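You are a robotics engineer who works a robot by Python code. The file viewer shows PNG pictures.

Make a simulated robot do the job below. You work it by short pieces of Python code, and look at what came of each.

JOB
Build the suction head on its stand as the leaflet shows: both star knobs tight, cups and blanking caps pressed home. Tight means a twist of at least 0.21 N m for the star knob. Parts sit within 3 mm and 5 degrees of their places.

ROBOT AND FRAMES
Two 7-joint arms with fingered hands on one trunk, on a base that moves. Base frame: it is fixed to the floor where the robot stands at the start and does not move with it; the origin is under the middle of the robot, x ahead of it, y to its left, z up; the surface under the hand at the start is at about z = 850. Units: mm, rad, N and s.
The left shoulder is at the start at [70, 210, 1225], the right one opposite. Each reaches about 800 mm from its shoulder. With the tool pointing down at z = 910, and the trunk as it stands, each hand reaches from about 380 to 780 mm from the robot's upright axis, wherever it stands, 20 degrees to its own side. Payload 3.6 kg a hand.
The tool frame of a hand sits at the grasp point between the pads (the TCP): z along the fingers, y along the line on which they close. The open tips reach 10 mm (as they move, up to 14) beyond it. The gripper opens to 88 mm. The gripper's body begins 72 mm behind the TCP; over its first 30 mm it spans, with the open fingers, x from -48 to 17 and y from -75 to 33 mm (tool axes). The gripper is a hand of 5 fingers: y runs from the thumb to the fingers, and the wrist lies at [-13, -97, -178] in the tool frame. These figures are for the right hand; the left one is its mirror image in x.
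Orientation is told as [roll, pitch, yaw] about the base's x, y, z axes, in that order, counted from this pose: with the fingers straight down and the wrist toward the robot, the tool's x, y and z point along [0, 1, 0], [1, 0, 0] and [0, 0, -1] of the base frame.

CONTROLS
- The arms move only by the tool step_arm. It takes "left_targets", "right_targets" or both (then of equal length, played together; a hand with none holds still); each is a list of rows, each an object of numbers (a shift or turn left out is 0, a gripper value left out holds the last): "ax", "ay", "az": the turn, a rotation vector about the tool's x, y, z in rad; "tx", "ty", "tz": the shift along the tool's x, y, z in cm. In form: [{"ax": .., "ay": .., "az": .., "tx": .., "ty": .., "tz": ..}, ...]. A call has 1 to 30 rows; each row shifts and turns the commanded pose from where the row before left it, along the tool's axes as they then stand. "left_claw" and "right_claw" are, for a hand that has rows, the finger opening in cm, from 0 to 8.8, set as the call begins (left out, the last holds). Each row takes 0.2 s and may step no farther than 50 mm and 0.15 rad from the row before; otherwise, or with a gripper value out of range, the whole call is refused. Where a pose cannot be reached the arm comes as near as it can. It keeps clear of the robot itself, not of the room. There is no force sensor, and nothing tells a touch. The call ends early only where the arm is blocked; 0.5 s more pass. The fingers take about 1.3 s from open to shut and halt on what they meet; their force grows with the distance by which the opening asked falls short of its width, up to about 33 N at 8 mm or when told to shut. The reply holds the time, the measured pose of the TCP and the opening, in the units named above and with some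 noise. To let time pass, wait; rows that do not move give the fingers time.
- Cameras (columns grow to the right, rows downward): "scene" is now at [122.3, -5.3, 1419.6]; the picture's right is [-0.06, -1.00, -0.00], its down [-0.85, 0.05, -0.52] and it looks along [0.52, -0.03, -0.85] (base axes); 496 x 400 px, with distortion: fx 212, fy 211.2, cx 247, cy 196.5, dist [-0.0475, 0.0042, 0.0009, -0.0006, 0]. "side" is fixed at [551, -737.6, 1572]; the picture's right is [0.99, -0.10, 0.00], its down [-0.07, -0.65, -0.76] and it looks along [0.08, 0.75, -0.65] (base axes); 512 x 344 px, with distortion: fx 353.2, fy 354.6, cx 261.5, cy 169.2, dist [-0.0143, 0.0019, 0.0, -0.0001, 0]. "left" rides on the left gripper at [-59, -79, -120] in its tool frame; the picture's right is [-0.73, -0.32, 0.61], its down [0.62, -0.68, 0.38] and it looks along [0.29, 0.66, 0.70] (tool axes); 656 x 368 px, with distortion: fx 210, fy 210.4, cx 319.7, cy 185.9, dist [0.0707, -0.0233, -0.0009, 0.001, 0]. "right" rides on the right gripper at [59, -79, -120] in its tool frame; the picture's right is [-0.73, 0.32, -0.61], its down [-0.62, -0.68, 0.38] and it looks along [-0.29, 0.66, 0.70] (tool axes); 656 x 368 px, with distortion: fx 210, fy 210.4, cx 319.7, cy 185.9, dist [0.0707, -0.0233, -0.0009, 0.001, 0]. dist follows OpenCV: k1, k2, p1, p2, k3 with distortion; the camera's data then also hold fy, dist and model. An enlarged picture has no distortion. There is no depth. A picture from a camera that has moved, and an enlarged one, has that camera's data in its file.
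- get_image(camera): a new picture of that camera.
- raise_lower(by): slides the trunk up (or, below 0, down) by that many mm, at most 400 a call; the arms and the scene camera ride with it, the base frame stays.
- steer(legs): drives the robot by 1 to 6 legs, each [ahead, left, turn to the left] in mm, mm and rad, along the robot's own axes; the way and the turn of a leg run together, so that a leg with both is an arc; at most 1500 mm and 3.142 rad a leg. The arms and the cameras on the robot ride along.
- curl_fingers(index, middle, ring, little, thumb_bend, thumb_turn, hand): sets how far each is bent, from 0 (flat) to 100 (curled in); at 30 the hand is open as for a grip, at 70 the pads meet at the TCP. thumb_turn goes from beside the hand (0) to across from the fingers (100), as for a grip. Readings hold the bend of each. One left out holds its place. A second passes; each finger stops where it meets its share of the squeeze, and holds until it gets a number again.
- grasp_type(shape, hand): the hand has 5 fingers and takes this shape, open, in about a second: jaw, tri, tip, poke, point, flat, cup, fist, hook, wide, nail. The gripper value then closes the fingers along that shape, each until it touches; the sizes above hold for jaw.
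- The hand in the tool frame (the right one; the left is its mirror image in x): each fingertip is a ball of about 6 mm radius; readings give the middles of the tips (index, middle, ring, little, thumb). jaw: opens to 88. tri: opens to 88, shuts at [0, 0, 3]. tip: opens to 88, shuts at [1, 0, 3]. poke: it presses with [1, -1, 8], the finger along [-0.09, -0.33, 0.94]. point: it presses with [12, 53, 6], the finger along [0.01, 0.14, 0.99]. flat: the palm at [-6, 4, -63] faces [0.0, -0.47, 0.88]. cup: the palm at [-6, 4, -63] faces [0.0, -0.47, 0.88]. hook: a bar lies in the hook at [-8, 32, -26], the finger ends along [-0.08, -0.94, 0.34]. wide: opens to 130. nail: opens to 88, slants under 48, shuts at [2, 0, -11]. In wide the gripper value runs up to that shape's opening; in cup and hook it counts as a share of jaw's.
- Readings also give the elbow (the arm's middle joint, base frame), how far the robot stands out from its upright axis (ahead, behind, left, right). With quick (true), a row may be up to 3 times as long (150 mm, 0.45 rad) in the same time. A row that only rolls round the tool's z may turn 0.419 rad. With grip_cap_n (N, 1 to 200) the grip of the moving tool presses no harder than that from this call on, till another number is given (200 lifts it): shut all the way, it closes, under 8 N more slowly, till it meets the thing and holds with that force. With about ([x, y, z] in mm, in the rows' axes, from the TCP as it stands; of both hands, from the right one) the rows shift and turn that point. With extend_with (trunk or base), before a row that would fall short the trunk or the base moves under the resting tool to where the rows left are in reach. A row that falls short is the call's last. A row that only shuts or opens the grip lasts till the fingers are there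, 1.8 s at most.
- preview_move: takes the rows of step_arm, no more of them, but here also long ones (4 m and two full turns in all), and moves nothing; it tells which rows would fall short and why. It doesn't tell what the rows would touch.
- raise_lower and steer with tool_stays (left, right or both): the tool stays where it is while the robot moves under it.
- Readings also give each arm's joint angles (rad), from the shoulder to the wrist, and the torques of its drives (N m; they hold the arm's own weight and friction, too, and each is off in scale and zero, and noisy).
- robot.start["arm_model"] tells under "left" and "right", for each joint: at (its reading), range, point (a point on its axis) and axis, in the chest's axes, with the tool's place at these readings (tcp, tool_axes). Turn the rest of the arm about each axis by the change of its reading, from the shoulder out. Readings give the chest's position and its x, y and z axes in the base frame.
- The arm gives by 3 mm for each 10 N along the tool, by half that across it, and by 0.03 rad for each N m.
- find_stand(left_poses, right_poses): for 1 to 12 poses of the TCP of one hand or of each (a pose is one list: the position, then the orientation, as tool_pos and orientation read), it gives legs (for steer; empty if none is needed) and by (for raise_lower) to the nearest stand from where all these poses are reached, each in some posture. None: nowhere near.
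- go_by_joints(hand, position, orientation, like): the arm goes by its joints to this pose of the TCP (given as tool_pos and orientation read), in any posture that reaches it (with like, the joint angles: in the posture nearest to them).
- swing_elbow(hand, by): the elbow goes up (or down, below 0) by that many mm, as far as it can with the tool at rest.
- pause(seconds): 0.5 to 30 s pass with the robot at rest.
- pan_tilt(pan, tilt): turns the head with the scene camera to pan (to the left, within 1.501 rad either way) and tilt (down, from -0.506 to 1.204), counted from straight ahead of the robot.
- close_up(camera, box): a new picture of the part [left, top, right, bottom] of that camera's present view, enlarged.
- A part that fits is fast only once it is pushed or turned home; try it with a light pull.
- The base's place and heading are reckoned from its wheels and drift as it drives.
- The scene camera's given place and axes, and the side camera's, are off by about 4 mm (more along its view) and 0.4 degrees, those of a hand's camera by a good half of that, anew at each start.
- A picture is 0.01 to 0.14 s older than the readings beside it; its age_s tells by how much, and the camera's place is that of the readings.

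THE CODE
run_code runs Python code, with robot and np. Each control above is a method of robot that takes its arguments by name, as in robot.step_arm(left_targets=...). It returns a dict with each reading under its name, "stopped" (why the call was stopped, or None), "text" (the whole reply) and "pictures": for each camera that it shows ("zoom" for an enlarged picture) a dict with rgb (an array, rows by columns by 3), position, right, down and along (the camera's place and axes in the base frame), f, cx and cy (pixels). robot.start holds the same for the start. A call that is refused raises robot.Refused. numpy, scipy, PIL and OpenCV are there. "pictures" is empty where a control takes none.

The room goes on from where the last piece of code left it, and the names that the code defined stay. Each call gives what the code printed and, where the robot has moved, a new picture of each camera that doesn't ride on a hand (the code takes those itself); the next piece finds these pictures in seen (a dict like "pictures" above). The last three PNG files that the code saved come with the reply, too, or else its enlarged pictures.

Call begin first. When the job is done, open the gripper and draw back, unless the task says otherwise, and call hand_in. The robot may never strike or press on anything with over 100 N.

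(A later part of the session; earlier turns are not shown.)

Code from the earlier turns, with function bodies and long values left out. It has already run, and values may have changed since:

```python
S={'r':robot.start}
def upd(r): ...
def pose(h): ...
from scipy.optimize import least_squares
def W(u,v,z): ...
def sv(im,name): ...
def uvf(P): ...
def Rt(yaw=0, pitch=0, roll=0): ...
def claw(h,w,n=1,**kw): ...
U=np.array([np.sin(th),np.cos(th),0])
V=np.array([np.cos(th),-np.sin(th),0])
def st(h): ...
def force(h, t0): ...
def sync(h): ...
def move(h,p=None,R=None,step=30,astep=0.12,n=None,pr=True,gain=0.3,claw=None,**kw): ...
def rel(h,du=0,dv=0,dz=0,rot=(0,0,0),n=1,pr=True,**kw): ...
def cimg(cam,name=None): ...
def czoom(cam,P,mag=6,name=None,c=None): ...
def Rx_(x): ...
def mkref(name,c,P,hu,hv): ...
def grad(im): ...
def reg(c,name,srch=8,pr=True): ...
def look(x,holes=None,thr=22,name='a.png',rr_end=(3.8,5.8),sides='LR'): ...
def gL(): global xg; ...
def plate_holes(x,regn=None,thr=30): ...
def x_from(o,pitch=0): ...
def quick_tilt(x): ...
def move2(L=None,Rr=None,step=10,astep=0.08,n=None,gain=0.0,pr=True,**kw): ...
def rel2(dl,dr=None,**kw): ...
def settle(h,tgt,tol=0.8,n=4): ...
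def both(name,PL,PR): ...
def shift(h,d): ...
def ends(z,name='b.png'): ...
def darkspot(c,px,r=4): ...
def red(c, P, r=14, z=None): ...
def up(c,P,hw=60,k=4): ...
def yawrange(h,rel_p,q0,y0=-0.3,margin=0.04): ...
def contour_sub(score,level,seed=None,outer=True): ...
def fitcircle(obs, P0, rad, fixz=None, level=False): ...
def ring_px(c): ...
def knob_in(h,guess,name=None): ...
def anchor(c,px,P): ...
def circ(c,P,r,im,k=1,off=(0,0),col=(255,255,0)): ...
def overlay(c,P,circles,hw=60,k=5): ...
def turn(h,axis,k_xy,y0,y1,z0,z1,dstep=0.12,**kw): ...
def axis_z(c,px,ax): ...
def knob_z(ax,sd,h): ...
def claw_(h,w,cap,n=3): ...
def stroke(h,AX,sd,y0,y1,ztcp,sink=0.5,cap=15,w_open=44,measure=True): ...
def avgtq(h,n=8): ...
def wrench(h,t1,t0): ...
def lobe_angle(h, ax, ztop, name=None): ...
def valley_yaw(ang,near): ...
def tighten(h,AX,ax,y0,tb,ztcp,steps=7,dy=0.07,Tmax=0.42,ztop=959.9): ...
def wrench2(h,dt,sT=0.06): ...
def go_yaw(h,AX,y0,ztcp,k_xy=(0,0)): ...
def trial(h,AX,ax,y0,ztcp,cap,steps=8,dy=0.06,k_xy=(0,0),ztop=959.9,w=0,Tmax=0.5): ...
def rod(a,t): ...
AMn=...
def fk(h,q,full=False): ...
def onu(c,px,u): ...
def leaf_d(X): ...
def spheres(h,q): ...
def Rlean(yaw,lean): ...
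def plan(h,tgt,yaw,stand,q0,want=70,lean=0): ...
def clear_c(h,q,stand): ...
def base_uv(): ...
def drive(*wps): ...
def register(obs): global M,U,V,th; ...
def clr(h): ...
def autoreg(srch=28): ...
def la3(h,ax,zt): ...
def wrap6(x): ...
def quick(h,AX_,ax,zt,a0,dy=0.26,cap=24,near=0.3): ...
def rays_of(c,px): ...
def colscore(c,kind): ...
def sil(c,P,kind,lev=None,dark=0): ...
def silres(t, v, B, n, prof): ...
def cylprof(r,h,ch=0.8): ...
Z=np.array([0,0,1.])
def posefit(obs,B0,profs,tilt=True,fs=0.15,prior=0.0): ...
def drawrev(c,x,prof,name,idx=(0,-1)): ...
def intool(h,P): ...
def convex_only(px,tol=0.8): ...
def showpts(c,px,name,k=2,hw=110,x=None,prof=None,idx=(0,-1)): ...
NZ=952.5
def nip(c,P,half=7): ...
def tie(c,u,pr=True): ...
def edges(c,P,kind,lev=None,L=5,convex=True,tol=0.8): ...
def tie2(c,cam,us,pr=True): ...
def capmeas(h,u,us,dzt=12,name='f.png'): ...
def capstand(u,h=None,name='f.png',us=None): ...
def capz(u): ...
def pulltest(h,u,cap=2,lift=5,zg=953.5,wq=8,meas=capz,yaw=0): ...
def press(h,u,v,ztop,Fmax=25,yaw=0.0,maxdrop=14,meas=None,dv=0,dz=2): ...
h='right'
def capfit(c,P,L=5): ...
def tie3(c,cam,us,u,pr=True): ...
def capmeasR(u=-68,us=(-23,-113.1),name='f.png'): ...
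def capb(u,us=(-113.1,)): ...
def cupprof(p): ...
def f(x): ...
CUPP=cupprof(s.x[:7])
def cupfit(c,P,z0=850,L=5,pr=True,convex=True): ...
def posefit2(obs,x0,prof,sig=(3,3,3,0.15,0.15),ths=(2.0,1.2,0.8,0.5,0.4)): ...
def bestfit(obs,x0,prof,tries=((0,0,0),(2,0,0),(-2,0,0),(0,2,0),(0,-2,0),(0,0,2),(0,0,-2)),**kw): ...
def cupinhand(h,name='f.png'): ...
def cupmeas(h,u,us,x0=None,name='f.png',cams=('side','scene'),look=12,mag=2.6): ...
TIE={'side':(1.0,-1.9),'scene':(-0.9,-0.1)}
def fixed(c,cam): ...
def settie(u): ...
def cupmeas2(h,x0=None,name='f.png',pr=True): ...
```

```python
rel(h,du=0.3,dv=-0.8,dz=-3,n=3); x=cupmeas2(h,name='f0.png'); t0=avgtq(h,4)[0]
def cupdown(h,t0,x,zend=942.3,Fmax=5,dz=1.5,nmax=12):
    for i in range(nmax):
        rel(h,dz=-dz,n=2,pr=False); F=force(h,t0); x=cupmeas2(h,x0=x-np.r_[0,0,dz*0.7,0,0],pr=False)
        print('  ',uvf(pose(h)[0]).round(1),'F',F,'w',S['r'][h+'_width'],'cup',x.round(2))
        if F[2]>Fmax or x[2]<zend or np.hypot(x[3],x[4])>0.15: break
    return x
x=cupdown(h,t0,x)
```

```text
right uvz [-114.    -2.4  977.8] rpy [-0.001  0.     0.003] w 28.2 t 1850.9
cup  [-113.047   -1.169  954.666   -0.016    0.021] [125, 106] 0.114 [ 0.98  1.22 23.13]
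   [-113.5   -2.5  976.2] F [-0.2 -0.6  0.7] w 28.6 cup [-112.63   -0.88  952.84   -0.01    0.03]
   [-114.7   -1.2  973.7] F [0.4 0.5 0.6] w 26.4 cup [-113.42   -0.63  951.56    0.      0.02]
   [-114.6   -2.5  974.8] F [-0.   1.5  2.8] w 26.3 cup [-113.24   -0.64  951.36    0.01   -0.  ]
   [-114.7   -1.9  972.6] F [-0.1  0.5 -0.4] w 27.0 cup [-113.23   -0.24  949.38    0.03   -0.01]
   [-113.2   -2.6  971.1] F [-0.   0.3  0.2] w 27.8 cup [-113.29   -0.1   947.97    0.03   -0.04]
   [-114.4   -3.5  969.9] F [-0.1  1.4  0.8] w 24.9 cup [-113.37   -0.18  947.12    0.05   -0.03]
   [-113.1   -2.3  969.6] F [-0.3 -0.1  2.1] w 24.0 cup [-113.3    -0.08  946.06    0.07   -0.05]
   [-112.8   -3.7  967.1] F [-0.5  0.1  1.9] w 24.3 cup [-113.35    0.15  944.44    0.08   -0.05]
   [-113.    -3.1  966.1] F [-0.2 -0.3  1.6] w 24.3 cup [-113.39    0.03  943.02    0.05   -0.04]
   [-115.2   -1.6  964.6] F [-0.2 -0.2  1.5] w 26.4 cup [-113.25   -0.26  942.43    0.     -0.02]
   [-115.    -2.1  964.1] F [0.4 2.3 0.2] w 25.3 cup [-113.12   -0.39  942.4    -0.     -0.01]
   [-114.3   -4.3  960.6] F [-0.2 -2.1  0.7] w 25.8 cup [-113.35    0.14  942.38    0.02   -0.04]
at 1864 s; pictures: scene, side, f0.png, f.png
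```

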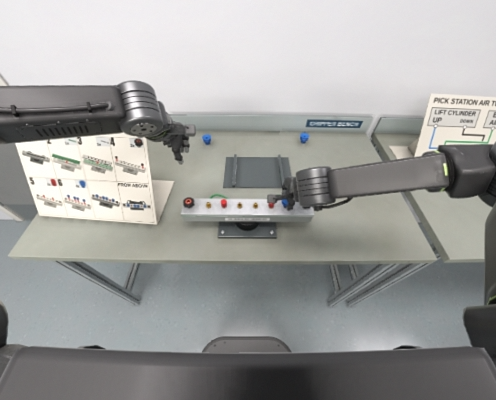

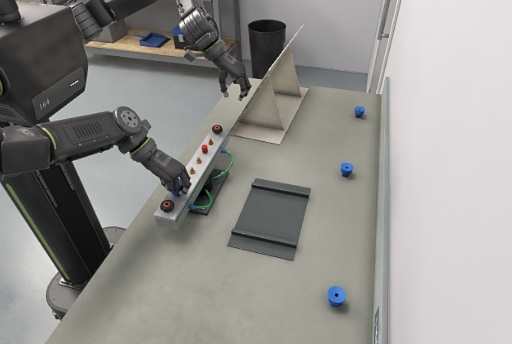

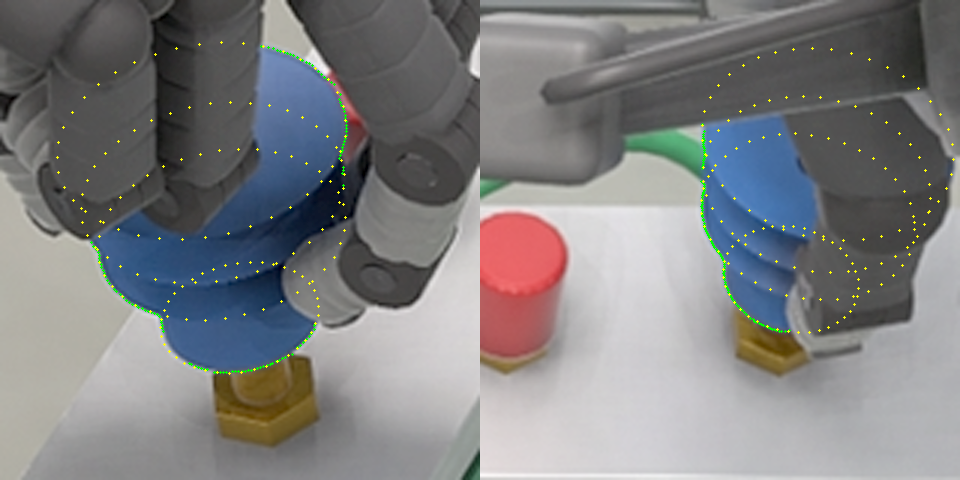

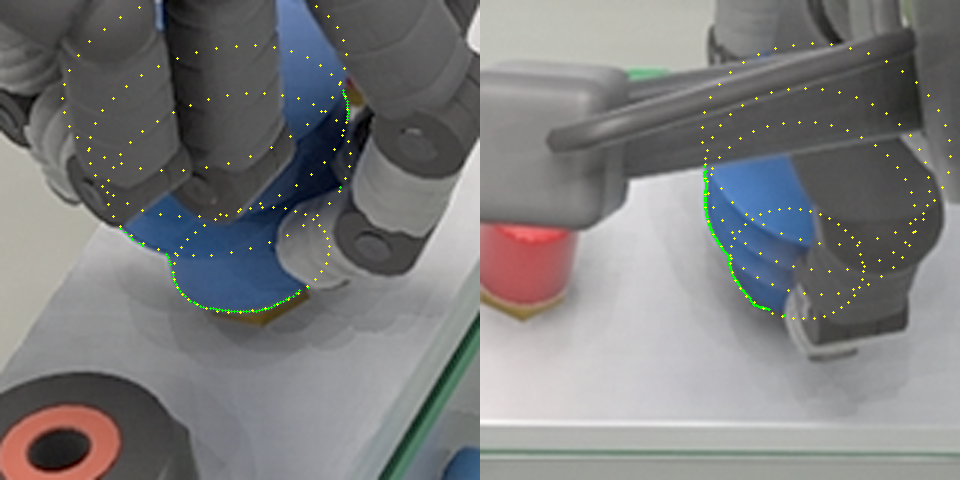

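```python
claw(h,52,n=6,grip_cap_n=8); sync(h); rel(h,dz=25,n=4); rel(h,dz=35,n=2)
XC6=np.array([-113.1,0,942.2,0,0]); x=cupmeas2(h,x0=XC6,name='f0.png')
upd(robot.grasp_type(shape='poke',hand=h)); upd(robot.pause(seconds=1.0))
def cupz(u):
    x=cupmeas2(h,x0=np.array([u,0,942.2,0,0]),pr=False); return x.round(2)
F=press(h,-113.1,0,977,Fmax=23,meas=cupz,maxdrop=18)
z=czoom('side',W(-113,0,965),6,'s.png')
```

```text
right w 49.9 [[7.6, 31.1, 3.3], [-6.4, 31.1, 3.7], [-20.6, -5.0, -47.1], [-31.0, -6.3, -51.8], [-0.2, -32.1, 2.8]] [47.0, 47.0, 95.0, 96.0, 49.0, 100.0]
right uvz [-114.9   -2.5  985.3] rpy [0.001 0.    0.003] w 49.9 t 1867.1
right uvz [-113.2   -2.9 1020.9] rpy [-0.001  0.     0.003] w 49.9 t 1868.0
cup  [-112.884    0.304  942.105   -0.006    0.01 ] [273, 167] 0.132 [ 0.34  3.25 78.79]
right uvz [-115.5    1.1  990.2] rpy [-0.002  0.001 -0.005] w 0.0 t 1874.0
  cmd -2.0 tcp [-114.7    1.   985.9] tip [-113.2    0.7  983.9] F [-0.  -0.5  0.5] [-113.1     0.49  941.91   -0.      0.  ]
  cmd -4.0 tcp [-116.1    1.6  985.6] tip [-114.2    0.4  983. ] F [-0.7 -1.   4. ] [-113.07    0.43  941.99    0.01    0.01]
  cmd -6.0 tcp [-116.4    1.7  985.6] tip [-114.5    0.5  983. ] F [0.6 0.4 6.1] [-113.04    0.09  942.22   -0.      0.  ]
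  cmd -8.0 tcp [-116.2    1.8  985.9] tip [-114.3    0.6  983.3] F [ 0.4 -0.  11.8] [-113.05    0.06  942.33   -0.      0.01]
  cmd -10.0 tcp [-116.2    2.1  985.7] tip [-114.3    0.9  983.1] F [-0.9  0.8 16.3] [-112.96   -0.    942.3    -0.01    0.01]
  cmd -12.0 tcp [-116.1    1.   985.6] tip [-114.1   -0.1  983. ] F [-1.1 -2.5 22.5] [-113.23    0.09  941.99    0.      0.  ]
  cmd -14.0 tcp [-114.2    1.1  985.8] tip [-112.3   -0.   983.2] F [-2.4 -2.9 28.4] [-113.12    0.11  942.18   -0.      0.  ]
at 1886 s; pictures: scene, side, f0.png, f.png, s.png
```

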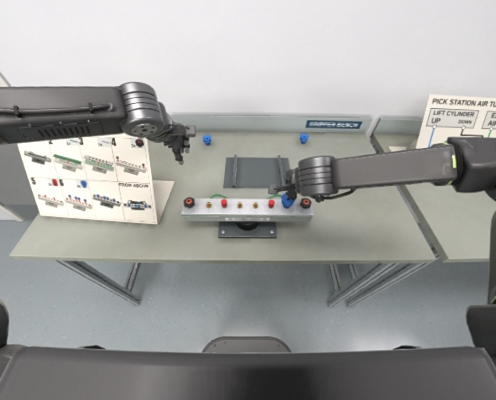

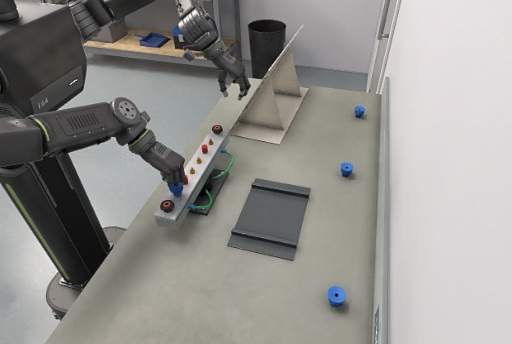

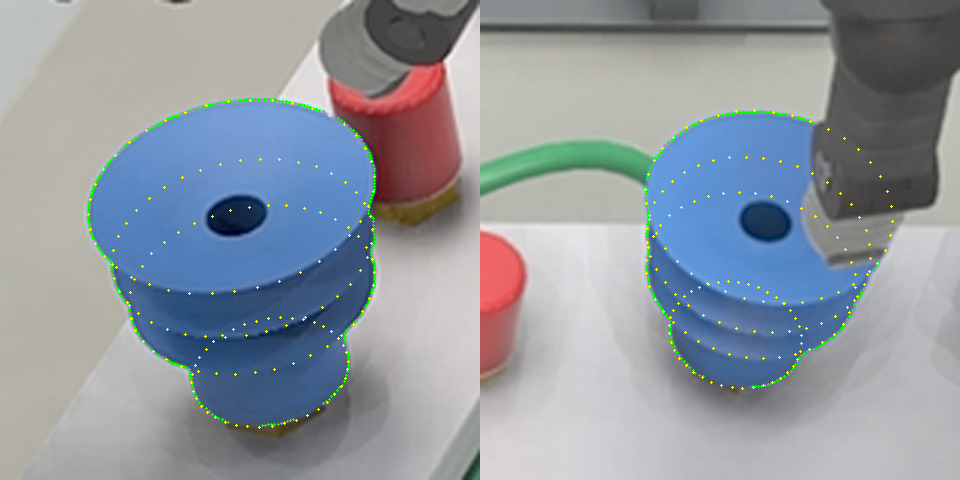

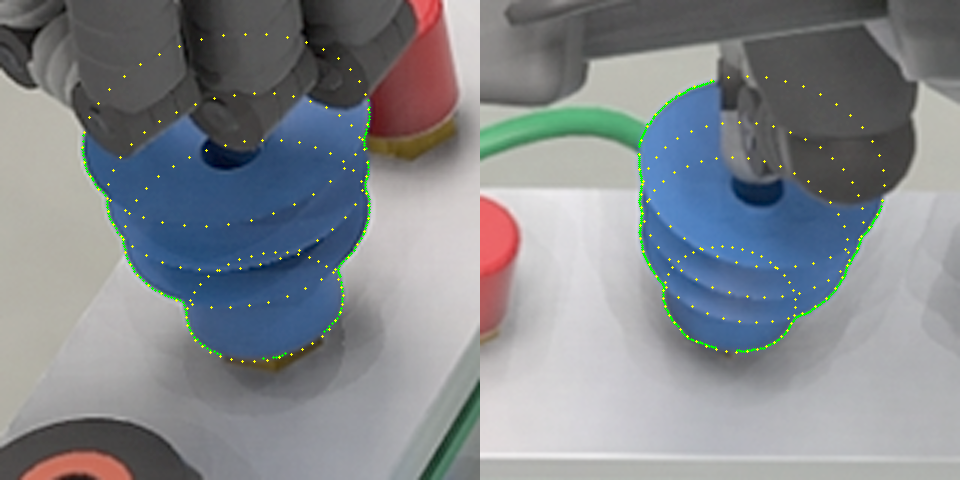

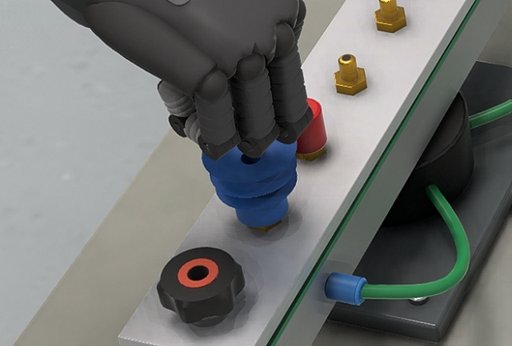

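```python
rel(h,dz=14,n=4); rel(h,dz=30,n=2); sync(h)
upd(robot.grasp_type(shape='tri',hand=h)); claw_(h,54,8,n=5)
def cuppull(h,u,cap=2,lift=5,zg=963,yaw=0):
    sync(h); move(h,W(u,-0.7,zg+35),Rt(yaw),pr=False); move(h,W(u,-0.7,zg),Rt(yaw),n=6,pr=False); settle(h,[u,-0.7,zg],tol=0.9)
    print('before',cupz(u)); claw_(h,38,6,n=3); claw_(h,25,cap,n=10); t0=avgtq(h,4)[0]; print('gripped',S['r'][h+'_width'],cupz(u),np.array(S['r'][h+'_fingertips'])[[0,1,4]].tolist())
    for i in range(lift):
        rel(h,dz=1.2,n=2,pr=False); print('  ',uvf(pose(h)[0]).round(1),force(h,t0),S['r'][h+'_width'],cupz(u))
    claw_(h,54,8,n=6); print('after',cupz(u))
cuppull(h,-113.1)
```

```text
right uvz [-114.7    2.3  988.2] rpy [-0.001  0.001 -0.005] w 0.0 t 1887.6
right uvz [-115.5    1.1 1017.7] rpy [ 0.     0.001 -0.005] w 0.0 t 1888.6
right uvz [-113.5   -0.2  963.1] rpy [0.001 0.003 0.003] w 54.5 t 1893.7
before [-113.02    0.09  942.45   -0.      0.01]
gripped 28.5 [-113.06   -0.11  942.46    0.      0.01] [[7.2, 19.6, 4.1], [-7.1, 19.7, 3.5], [0.0, -22.3, 2.5]]
   [-113.5   -0.2  963.6] [ 0.4  1.  -1.7] 27.5 [-113.05   -0.1   942.47    0.      0.01]
   [-112.5   -1.4  963.3] [ 0.3  0.5 -3.1] 27.1 [-113.09   -0.02  942.55   -0.      0.01]
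   [-112.5   -1.3  963.8] [ 0.3  1.2 -4.3] 27.1 [-113.04   -0.02  942.56   -0.      0.01]
   [-111.9   -0.   967.4] [ 0.9  0.9 -4.4] 27.1 [-113.08   -0.04  942.52   -0.      0.01]
   [-112.7    0.4  969.2] [ 0.6  1.1 -4.4] 28.1 [-113.08    0.01  942.54   -0.      0.01]
after [-112.99    0.08  942.5    -0.01    0.01]
at 1905 s; pictures: scene, side, f.png
```

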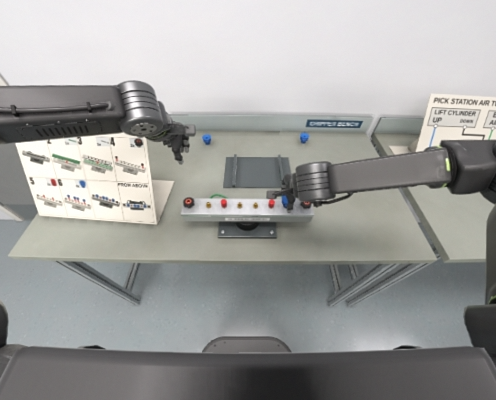

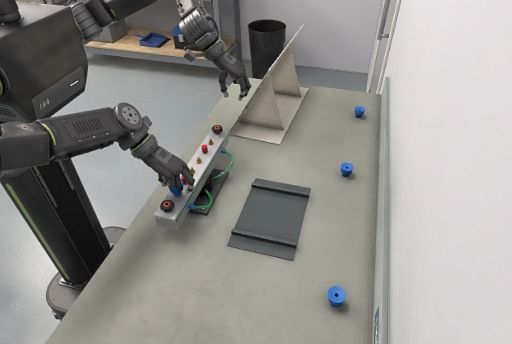

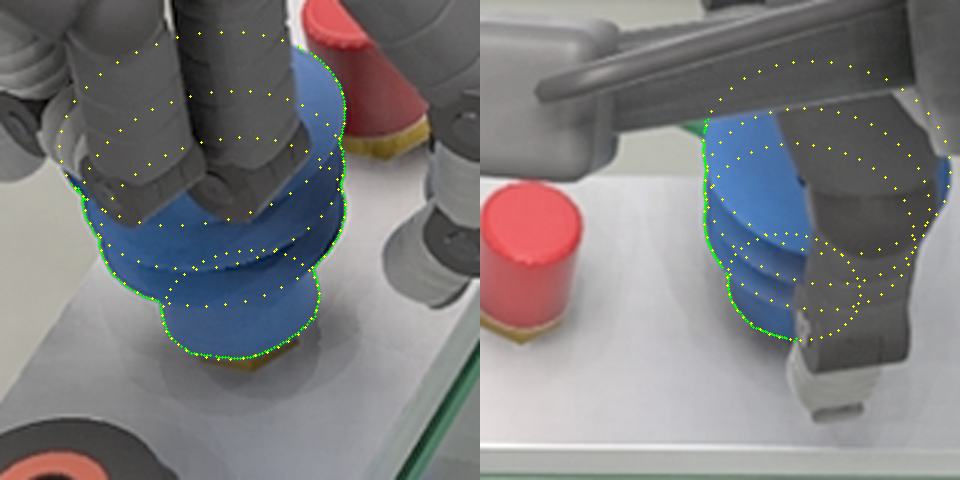

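```python
sync(h); rel(h,dz=45,n=4); move(h,W(-170,20,1060),Rt(-0.1))
print({k:AMn[k]['rg'].round(2).tolist() for k in AMn})
for ua in (0,-60,-120):
  for yaw in (0.0,0.3):
    q,e,d,i=plan('left',(178,407,874),yaw,(ua,-300,1225,0),np.array([1.339,0.188,-1.927,0.469,1.613,-0.576,2.67]),want=0)
    print('L',ua,yaw,q.round(2),round(e,1),round(d),i)
  q,e,d,i=plan('right',(-250,423,874),-0.2,(ua,-300,1225,0),np.array([1.339,0.188,-1.927,0.469,-1.613,0.576,-2.67]),want=0); print('R',ua,q.round(2),round(e,1),round(d),i)
clr('left'); clr('right')
```

```text
right uvz [-113.1   -0.6 1014.8] rpy [0.001 0.002 0.003] w 57.9 t 1906.6
right uvz [-170.6   18.  1059.3] rpy [ 0.003 -0.001 -0.099] w 57.9 t 1907.8
{'left': [[-1.15, 2.97], [-0.4, 2.57], [-2.57, 2.57], [0.03, 2.51], [-2.86, 2.86], [-1.41, 1.41], [-3.0, 3.0]], 'right': [[-1.15, 2.97], [-0.4, 2.57], [-2.57, 2.57], [0.03, 2.51], [-2.86, 2.86], [-1.41, 1.41], [-3.0, 3.0]]}
L 0 0.0 [ 1.53  0.27 -2.32  0.83  1.54 -0.47  0.86] 0.0 -5 8
L 0 0.3 [ 1.48  0.24 -2.18  0.81  1.26 -0.71  1.26] 0.0 0 8
R 0 [ 1.39  0.35 -1.97  0.64 -1.77  0.62 -2.35] 0.0 59 18
L -60 0.0 [ 1.48  0.41 -2.16  0.82  1.53 -0.49  0.66] 0.0 0 8
L -60 0.3 [ 1.43  0.38 -2.03  0.83  1.18 -0.71  1.13] 0.0 9 8
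R -60 [ 1.45  0.21 -2.2   0.65 -1.67  0.61 -2.18] 0.0 59 18
L -120 0.0 [ 1.44  0.49 -2.08  0.74  1.69 -0.48  0.37] 0.0 22 8
L -120 0.3 [ 1.42  0.47 -2.02  0.78  1.28 -0.64  0.97] 0.0 33 8
R -120 [ 1.39  0.09 -2.05  0.55 -1.81  0.71 -2.15] 0.0 59 18
  clearance 76 17 elbow [ 408. -209. 1326.] [2.061, 0.798, -2.084, 1.948, 1.201, -1.044, 1.279]
  clearance 397 19 elbow [-429. -214. 1296.] [1.941, 0.873, -1.969, 2.135, -2.093, 1.234, -1.651]
at 1908 s; pictures: scene, side
```

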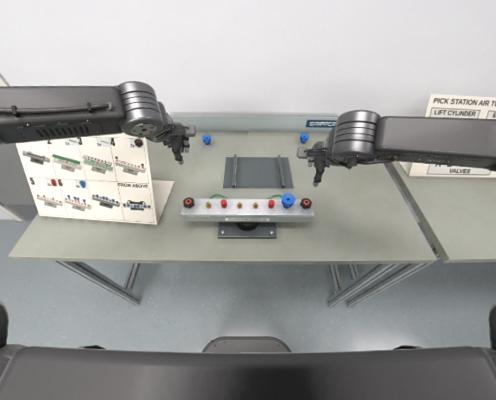

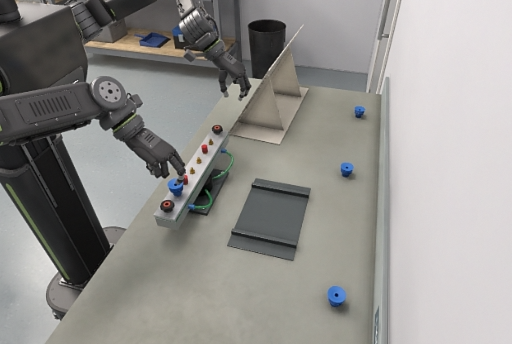

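```python
print([ (k,v) for k,v in S['r'].items() if 'stand' in k or 'out' in k])
qL=np.array([1.42,0.47,-2.02,0.78,1.28,-0.64,0.97]); qR=np.array([1.39,0.09,-2.05,0.55,-1.81,0.71,-2.15])
for stand in [(-150,-300,1225,0),(-180,-300,1225,0),(-150,-300,1225,0.15),(-120,-300,1225,0.25),(-100,-300,1225,-0.2),(-150,-280,1260,0)]:
    for yaw in (0.3,0.6):
        q,e,d,i=plan('left',(178,407,874),yaw,stand,qL,want=0); print('L',stand,yaw,q.round(2),round(e,1),round(d),i)
    q,e,d,i=plan('right',(-250,423,874),-0.2,stand,qR,want=0); print('  R',q.round(2),round(e,1),round(d),i)
for stand in [(150,-290,1225,0),(250,-290,1225,0),(100,-300,1225,0.3)]:
    q,e,d,i=plan('right',(178,407,874),0.0,stand,qR,want=0); print('R->C',stand,q.round(2),round(e,1),round(d),i)
```

```text
[("right joints allow a turn about the tool's z of", [1.396, -0.873]), ('stands out', [605.0, 267.0, 486.0, 499.0])]
L (-150, -300, 1225, 0) 0.3 [ 1.4   0.5  -1.98  0.73  1.33 -0.62  0.84] 0.0 48 8
L (-150, -300, 1225, 0) 0.6 [ 1.43  0.41 -2.09  0.67  1.28 -0.76  1.22] 0.0 67 7
  R [ 1.35  0.   -1.95  0.44 -1.87  0.74 -2.19] 0.0 59 18
L (-180, -300, 1225, 0) 0.3 [ 1.37  0.52 -1.92  0.65  1.4  -0.6   0.69] 0.0 65 8
L (-180, -300, 1225, 0) 0.6 [ 1.4   0.44 -2.06  0.6   1.33 -0.73  1.11] 0.0 75 18
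  R [ 1.35 -0.07 -1.99  0.4  -1.85  0.75 -2.15] 4.7 63 18
L (-150, -300, 1225, 0.15) 0.3 [ 1.39  0.17 -2.18  0.4   1.74 -0.56  0.58] 9.9 75 9
L (-150, -300, 1225, 0.15) 0.6 [ 1.39  0.12 -2.19  0.4   1.5  -0.71  1.05] 14.5 88 18
  R [ 1.48  0.33 -2.13  0.88 -1.96  0.75 -1.83] 0.0 59 18
L (-120, -300, 1225, 0.25) 0.3 [ 1.39  0.02 -2.18  0.4   1.64 -0.58  0.68] 25.2 66 9
L (-120, -300, 1225, 0.25) 0.6 [ 1.39 -0.03 -2.19  0.4   1.44 -0.73  1.12] 31.1 85 9
  R [ 1.51  0.59 -2.12  1.09 -2.08  0.75 -1.75] 0.0 59 18
L (-100, -300, 1225, -0.2) 0.3 [ 1.49  0.82 -2.08  1.13  1.05 -0.68  1.26] 0.0 10 8
L (-100, -300, 1225, -0.2) 0.6 [ 1.51  0.73 -2.12  1.09  1.05 -0.87  1.56] 0.0 23 7
  R [ 1.35 -0.14 -2.02  0.4  -1.78  0.66 -2.29] 29.7 85 18
L (-150, -280, 1260, 0) 0.3 [ 1.35  0.54 -2.    0.81  1.2  -0.57  0.99] 0.0 44 8
L (-150, -280, 1260, 0) 0.6 [ 1.37  0.46 -2.07  0.76  1.14 -0.74  1.35] 0.0 61 7
  R [ 1.35  0.05 -2.11  0.59 -1.9   0.69 -1.98] 0.0 59 18
R->C (150, -290, 1225, 0) [ 1.3  -0.19 -1.8   0.4  -2.03  0.77 -2.24] 5.8 78 17
R->C (250, -290, 1225, 0) [ 1.42  0.13 -2.01  0.79 -1.95  0.69 -2.11] 0.0 73 17
R->C (100, -300, 1225, 0.3) [ 1.52  0.14 -2.3   0.84 -1.83  0.72 -1.76] 0.0 73 17
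at 1908 s; pictures: none, as the robot has not moved
```

```python
drive((-150,-490,0),(-150,-297,0)); upd(robot.pan_tilt(pan=0.15,tilt=1.0)); clr('left'); clr('right')
c=cimg('scene','c.png')
```

```text
base [-149.674 -299.       0.   ] chest z 1227.5
  clearance 176 9 elbow [ 260.  -16. 1325.] [2.061, 0.798, -2.084, 1.948, 1.201, -1.044, 1.279]
  clearance 277 17 elbow [-574.  -20. 1298.] [1.941, 0.873, -1.969, 2.135, -2.091, 1.234, -1.653]
at 1913 s; pictures: scene, side, c.png
```

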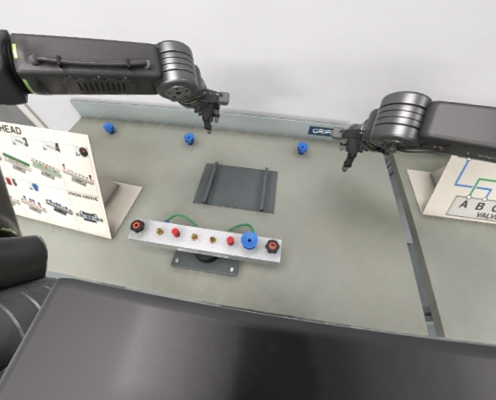

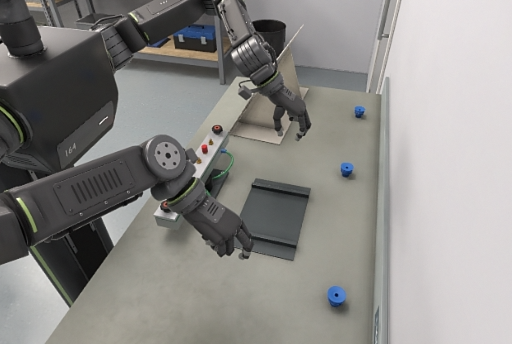

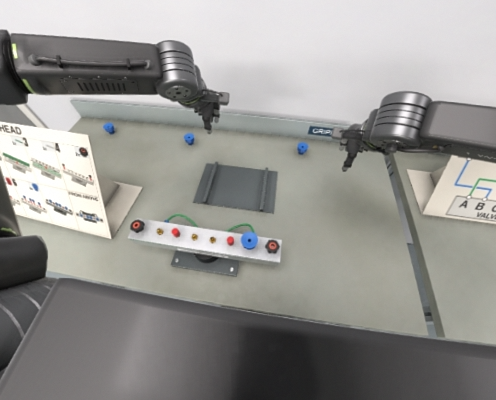

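```python
autoreg()
h='right'; sync(h); claw_(h,54,12)
move(h,W(-250,415,980),Rt(-0.1),pr=False); move(h,W(-250,422,920),Rt(-0.1)); clr(h)
def cupfit2(c,uv,z0=850):
    P=W(uv[0],uv[1],z0+20); px=edges(c,P,'b',0.2,L=5,convex=False)
    x,k,e=bestfit([rays_of(c,px)],np.r_[uv[0],uv[1],z0,0,0],CUPP,sig=(30,30,0.002,0.0001,0.0001),tries=((0,0,0),(3,0,0),(-3,0,0),(0,3,0),(0,-3,0))); print('cup',x[:2].round(2),k.sum(),len(k),round(e,3)); return x[:2]
for cam in ('side',h): p=cupfit2(czoom(cam,W(-250,423,868),6 if cam=='side' else 3),(-250,423))
c=cimg(h,'r.png')
```

```text
reg LN -1.52 1.07 q 0.9
reg RN -1.76 1.0 q 0.87
shift [ 0.3 -1.9] 0.0005 res [-0.  -0.1  0.   0.1]
reg LN 0.09 0.03 q 0.9
reg RN -0.07 0.11 q 0.85
shift [0.1 0. ] -0.0005 res [-0.  -0.1  0.   0.1]
right uvz [-248.3  423.   920.4] rpy [-0.004 -0.002 -0.1  ] w 57.9 t 1917.4
  clearance 65 17 elbow [-384.   76. 1186.] [1.471, 0.173, -1.911, 0.785, -1.953, 0.81, -2.138]
cup [-250.11  423.72] 229 321 0.088
cup [-252.53  424.02] 234 300 0.101
at 1917 s; pictures: scene, side, r.png
```

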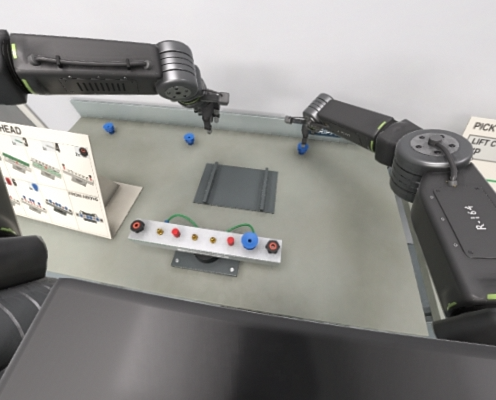

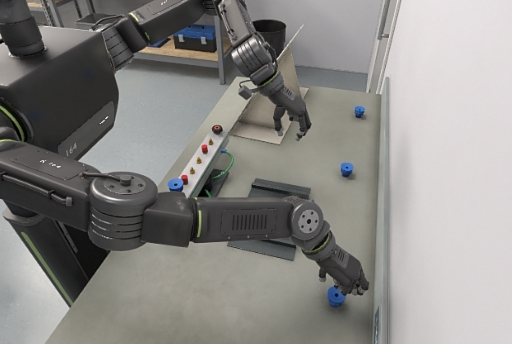

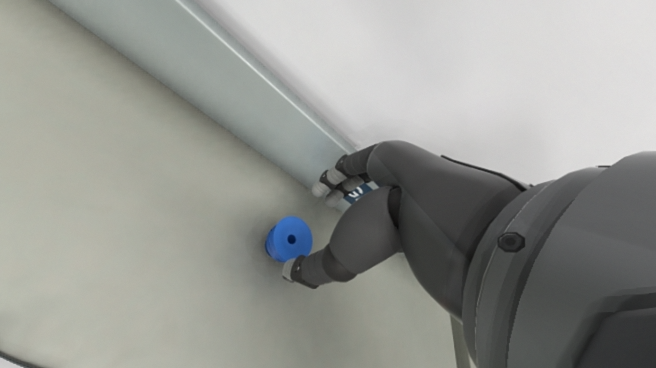

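```python
move(h,W(-251,423.2,895),Rt(-0.1),pr=False); move(h,W(-251,423.2,874.5),Rt(-0.1),n=5); settle(h,[-251,423.2,874.3],tol=1.0,n=3)
p=cupfit2(czoom(h,W(-251,423,868),3),(-251,423)); e=intool(h,W(p[0],p[1],870)); print(e)
if abs(e[0]+1.4)<2.2 and abs(e[1]-0.6)<3:
    claw(h,40,n=4,grip_cap_n=6); claw(h,25,n=7,grip_cap_n=8)
    rel(h,dz=8,n=2); rel(h,dz=25,n=3); x=cupinhand(h)
```

```text
right uvz [-251.6  421.3  876.6] rpy [-0.006 -0.002 -0.102] w 57.9 t 1920.6
right uvz [-251.   422.9  875.2] rpy [-0.005 -0.001 -0.101] w 57.9 t 1922.6
cup [-252.84  425.87] 166 267 0.107
[-1.54  3.13  5.21]
right w 39.3 [[8.0, 25.9, 2.8], [-6.7, 25.9, 2.8], [-21.9, -6.3, -47.5], [-30.6, -6.8, -52.4], [0.0, -25.5, 2.6]] [51.0, 52.0, 95.0, 96.0, 54.0, 100.0]
right w 30.2 [[7.2, 21.3, 3.7], [-6.4, 21.4, 2.8], [-21.7, -5.4, -53.1], [-31.2, -4.8, -58.8], [0.4, -21.1, 1.2]] [57.0, 56.0, 100.0, 100.0, 56.0, 100.0]
right uvz [-252.2  423.4  882.3] rpy [-0.005 -0.001 -0.101] w 29.7 t 1927.0
right uvz [-251.7  423.8  908. ] rpy [ 0.002  0.    -0.099] w 29.7 t 1927.9
[-254.499  424.385  883.263    0.006    0.024] 145 278 0.057 [-2.81  0.82 24.73]
at 1928 s; pictures: scene, side, f.png
```

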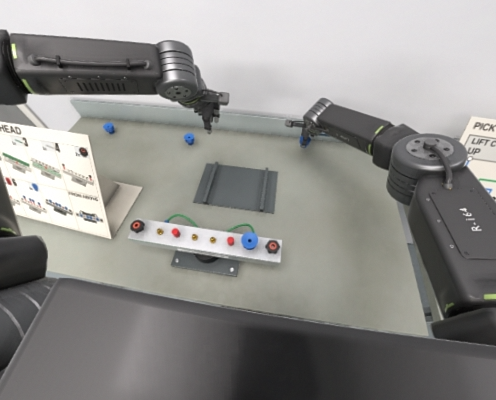

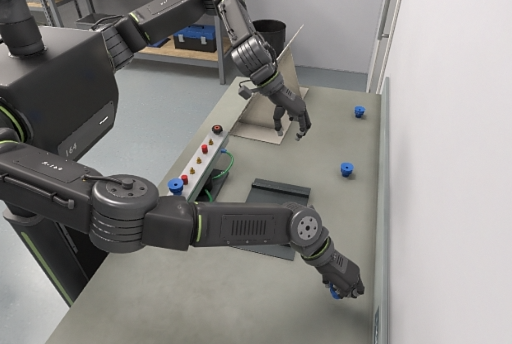

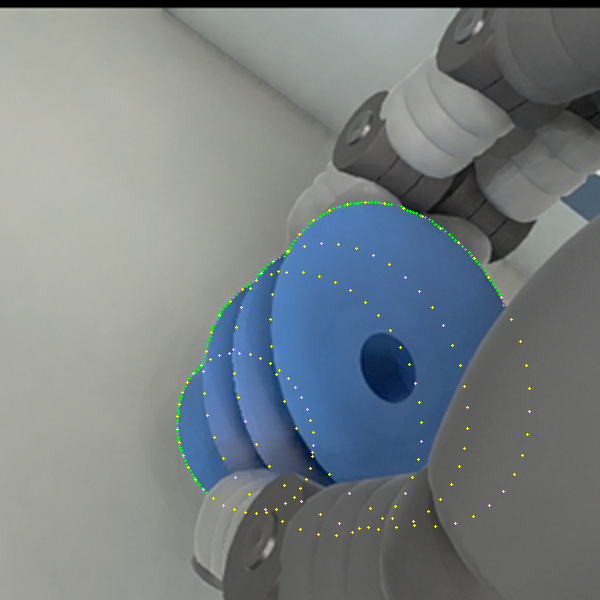

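```python
move(h,W(-255,400,980),Rt(-0.1),pr=False); move(h,W(-300,230,1050),Rt(0))
h='left'; sync(h); claw_(h,54,8)
move(h,W(110,350,1050),Rt(0.4)); clr(h)
move(h,W(165,400,990),Rt(0.55)); clr(h)
move(h,W(178,406,945),Rt(0.55)); clr(h)
for cam in ('side',h): p=cupfit2(czoom(cam,W(178,407,868),6 if cam=='side' else 3),(178,407))
```

```text
right uvz [-299.8  231.2 1048.8] rpy [-0.002  0.005 -0.004] w 27.8 t 1932.0
left uvz [ 109.1  350.9 1048.1] rpy [0.001 0.004 0.398] w 54.7 t 1934.7
  clearance 135 9 elbow [ 241.   14. 1300.] [1.92, 0.691, -2.115, 1.482, 1.22, -1.052, 1.339]
left uvz [165.4 399.1 990. ] rpy [-0.002 -0.003  0.548] w 54.7 t 1936.0
  clearance 91 9 elbow [ 212.   40. 1253.] [1.724, 0.599, -2.098, 1.105, 1.237, -0.949, 1.283]
left uvz [178.6 404.5 944.5] rpy [-0.002 -0.003  0.548] w 54.7 t 1936.9
  clearance 70 9 elbow [ 203.   46. 1227.] [1.648, 0.56, -2.143, 0.995, 1.258, -0.846, 1.267]
cup [177.98 407.72] 346 369 0.076
cup [175.94 408.1 ] 285 288 0.102
at 1937 s; pictures: scene, side, 3568_zoom.png, 3570_zoom.png
```

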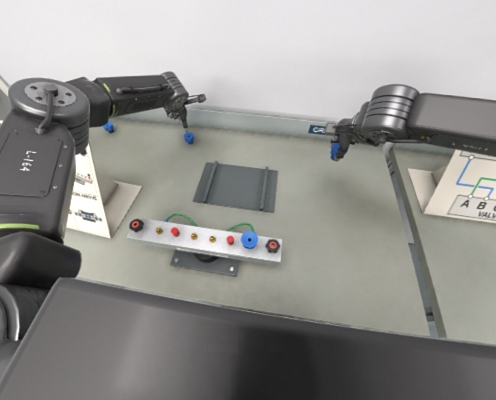

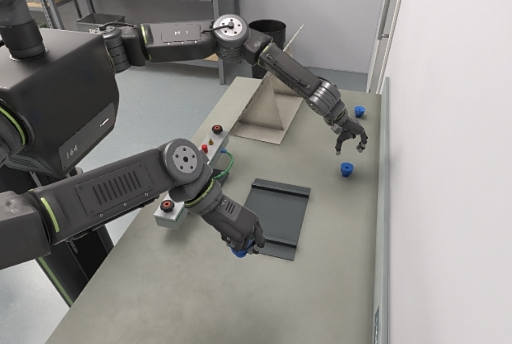

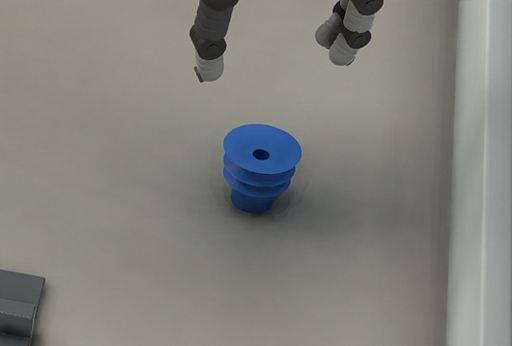

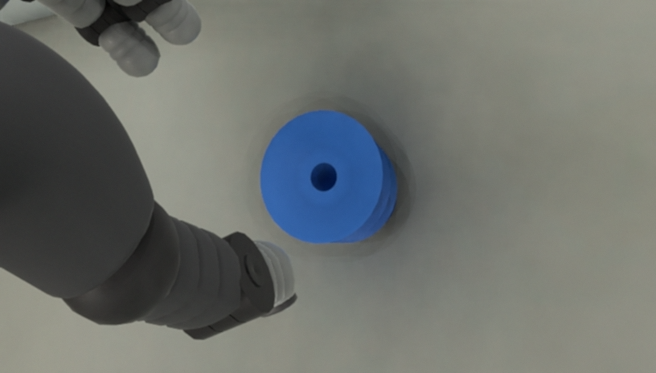

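```python
move(h,W(175.5,407.3,905),Rt(0.55)); clr(h)
p=cupfit2(czoom(h,W(176,408,868),3),(176,408)); print(intool(h,W(p[0],p[1],870)))
move(h,W(175.5,407.3,874.5),Rt(0.55),n=6); settle(h,[175.5,407.3,874.3],tol=1.0,n=3); clr(h)
z=czoom(h,W(176,408,868),3,'z.png'); p=cupfit2(z,(176,408)); e=intool(h,W(p[0],p[1],870)); print(e)
```

```text
left uvz [176.1 407.  902.7] rpy [0.    0.005 0.556] w 54.7 t 1937.8
  clearance 61 8 elbow [ 190.   51. 1202.] [1.546, 0.511, -2.128, 0.897, 1.239, -0.796, 1.279]
cup [176.69 408.2 ] 259 264 0.111
[-0.12  1.52 32.69]
left uvz [176.6 408.  873.9] rpy [0.    0.005 0.556] w 54.7 t 1939.4
left uvz [175.2 408.1 874.3] rpy [0.    0.005 0.556] w 54.7 t 1940.0
  clearance 58 7 elbow [ 179.   54. 1178.] [1.468, 0.471, -2.108, 0.799, 1.236, -0.752, 1.26]
cup [176.35 409.58] 118 286 0.158
[0.15 1.88 4.29]
at 1940 s; pictures: scene, side, z.png
```

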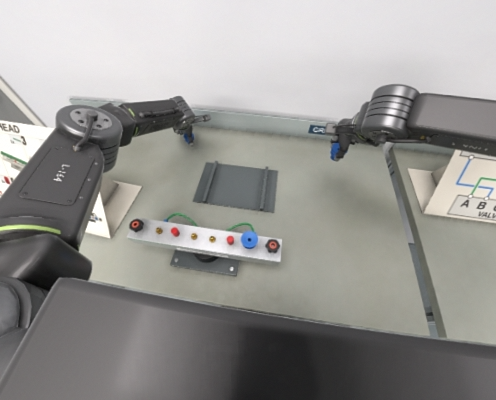

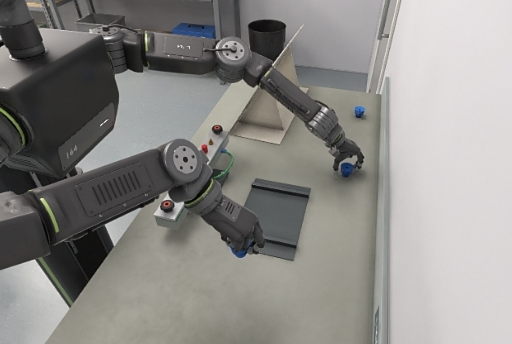

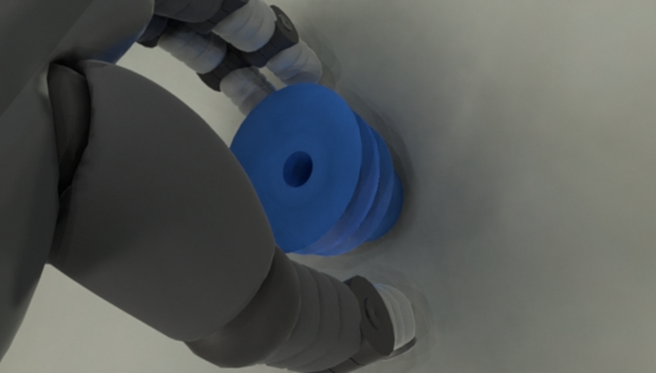

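```python
claw(h,40,n=4,grip_cap_n=6); claw(h,25,n=7,grip_cap_n=8)
rel(h,dz=8,n=2); rel(h,dz=25,n=3); x=cupinhand(h)
if 25<S['r'][h+'_width']<36:
    move(h,W(165,400,990),Rt(0.55),pr=False); move(h,W(110,350,1050),Rt(0.4),pr=False); move(h,W(20,250,1070),Rt(0.0)); clr(h); st('right')
```

```text
left w 40.1 [[-7.2, 26.1, 3.0], [6.7, 25.9, 3.3], [21.2, -7.0, -48.1], [30.0, -7.5, -50.3], [-0.3, -27.3, 1.8]] [52.0, 52.0, 95.0, 96.0, 51.0, 100.0]
left w 29.6 [[-6.9, 18.6, 2.9], [6.8, 20.1, 3.0], [20.4, -4.7, -53.7], [30.5, -5.0, -58.9], [0.0, -21.1, 1.5]] [58.0, 58.0, 100.0, 100.0, 56.0, 100.0]
left uvz [175.6 407.2 882.8] rpy [0.    0.003 0.555] w 29.6 t 1944.7
left uvz [175.1 406.5 907.8] rpy [0.    0.005 0.556] w 29.6 t 1945.7
[178.199 407.043 883.821  -0.007   0.009] 162 276 0.076 [ 2.32  2.2  23.97]
left uvz [  18.8  250.6 1068.9] rpy [0.006 0.001 0.001] w 28.9 t 1949.7
  clearance 175 9 elbow [ 259.  -15. 1322.] [2.073, 0.785, -2.117, 1.97, 1.175, -1.035, 1.325]
right uvz [-300.   231.5 1048.8] rpy [-0.002  0.005 -0.004] w 29.4 t 1949.7
at 1950 s; pictures: scene, side, f.png
```

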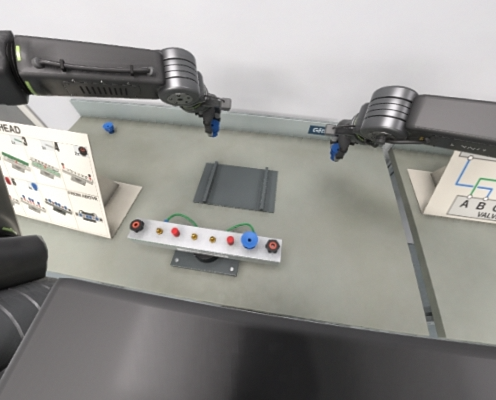

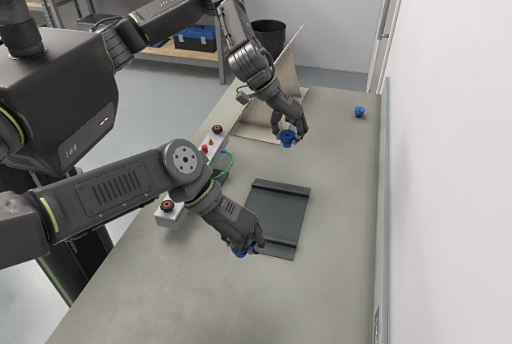

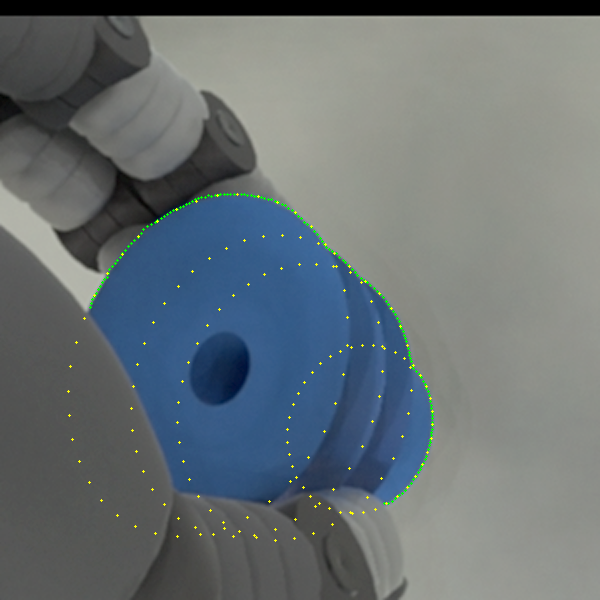

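```python
drive((-150,-490,0),(0,-490,0)); upd(robot.pan_tilt(pan=0,tilt=0.9))
sync('right'); move('right',W(-230,50,1060),Rt(0))
autoreg(); settie(23)
h='left'; sync(h); move(h,W(22,-1,1025),Rt(0),pr=False); move(h,W(22,-1,998),Rt(0),n=4,pr=False); settle(h,[22,-1,998],tol=1.0)
settie(23)
x=cupmeas2(h)
```

```text
base [   4.167 -490.248    0.004] chest z 1224.3
right uvz [-230.6   49.  1058.2] rpy [0.001 0.004 0.001] w 28.6 t 1956.3
reg LN 0.6 -1.82 q 0.96
reg RN 0.89 -1.92 q 0.96
shift [-1.5  1.4] 0.0006 res [ 0.1  0.1 -0.1 -0.1]
reg LN -0.01 0.05 q 0.98
reg RN 0.12 -0.08 q 0.96
shift [-0.  0.] 0.0008 res [ 0.   0.1 -0.  -0.1]
side [ 1.1 -1.4  0. ] 106
scene [-0.7  0.4  0. ] 130
left uvz [ 21.7  -0.1 998.5] rpy [-0.     0.003 -0.004] w 27.1 t 1960.9
side [ 1.1 -1.3  0. ] 76
scene [-0.6  0.5  0. ] 81
cup  [ 23.629  -0.006 973.627  -0.01    0.003] [171, 219] 0.114 [ 1.93  0.17 24.87]
at 1961 s; pictures: scene, side, f.png
```

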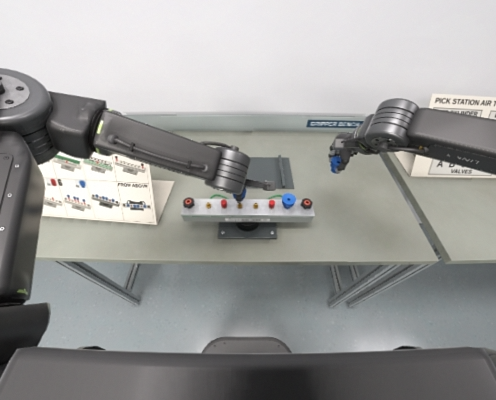

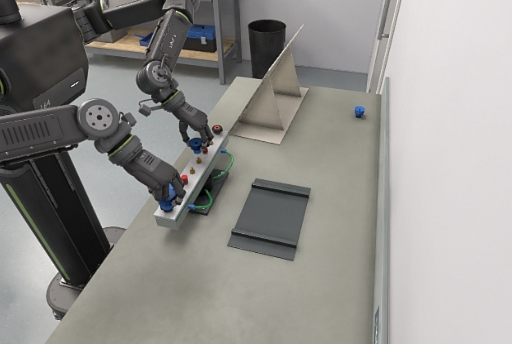

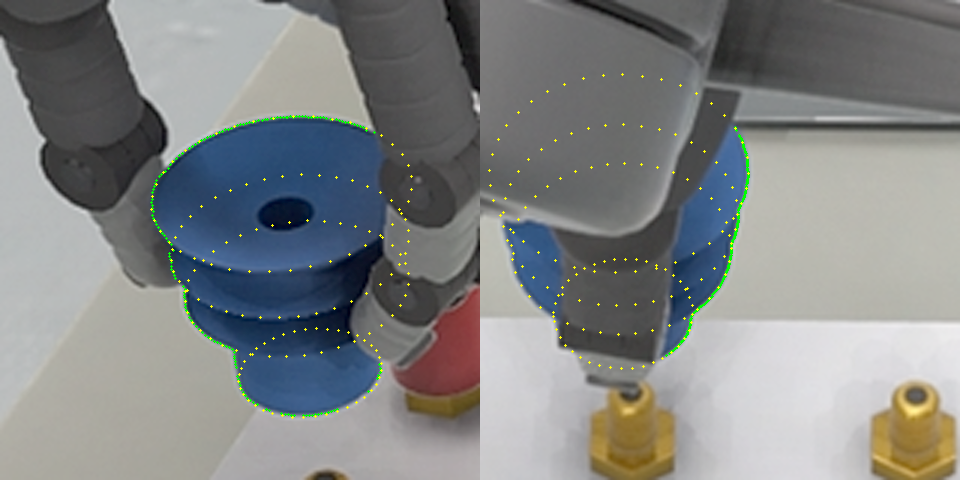

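```python
rel(h,du=-0.6,dv=0,dz=-16.5,n=5); x=cupmeas2(h,x0=x-np.r_[0.6,0,16.5,0,0],name='f0.png')
rel(h,du=0.7*(23-x[0]),dv=-0.7*x[1],dz=-(x[2]-954.5),n=3); x=cupmeas2(h,x0=np.r_[23,0,954.5,0,0],name='f0.png')
if np.hypot(x[0]-23,x[1])<1.5:
    t0=avgtq(h,4)[0]; x=cupdown(h,t0,x,zend=943.0,nmax=10)
```

```text
left uvz [ 22.6   0.2 980.8] rpy [ 0.     0.005 -0.004] w 26.9 t 1962.4
cup  [ 22.914  -0.091 956.062  -0.014   0.011] [176, 206] 0.115 [ 0.34 -0.15 24.74]
left uvz [ 21.5  -1.1 979.8] rpy [ 0.     0.005 -0.004] w 27.5 t 1963.3
cup  [ 22.899   0.034 955.238  -0.002   0.001] [180, 204] 0.107 [ 1.4   1.27 24.56]
   [ 21.9  -0.4 976.8] F [ 0.  -0.3  0.3] w 27.6 cup [ 23.22   0.2  953.17   0.     0.  ]
   [ 21.7  -0.3 977.1] F [-0.2  0.2 -0.2] w 27.6 cup [ 23.23   0.35 952.54   0.    -0.  ]
   [ 21.6  -1.2 974.4] F [-0.5  1.2 -1.1] w 27.2 cup [ 23.42  -0.5  951.39   0.02   0.01]
   [ 21.1  -0.5 974. ] F [-0.1  1.  -0.8] w 25.0 cup [ 23.09  -0.29 949.22  -0.01  -0.01]
   [ 20.5  -0.7 972.2] F [ 0.3 -1.1  1.1] w 27.3 cup [ 22.91  -0.18 948.55   0.     0.01]
   [ 21.4  -1.  970.8] F [-0.4  0.5 -0.4] w 23.8 cup [ 23.01  -0.4  947.07   0.01   0.01]
   [ 22.1  -0.4 969.7] F [ 0.5 -0.6  0.9] w 23.7 cup [ 22.89  -0.29 945.53   0.03  -0.01]
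   [ 21.7  -0.  968.4] F [-0.3  2.  -0.8] w 24.1 cup [ 22.88  -0.35 944.24   0.02  -0.02]
   [ 21.2   0.1 968.2] F [0.4 0.2 1.6] w 24.5 cup [ 22.96  -0.35 943.9    0.03  -0.  ]
   [ 20.5  -0.4 965. ] F [ 0.7 -0.2  1. ] w 24.5 cup [ 22.92  -0.39 941.98  -0.     0.  ]
at 1974 s; pictures: scene, side, f0.png, f.png
```

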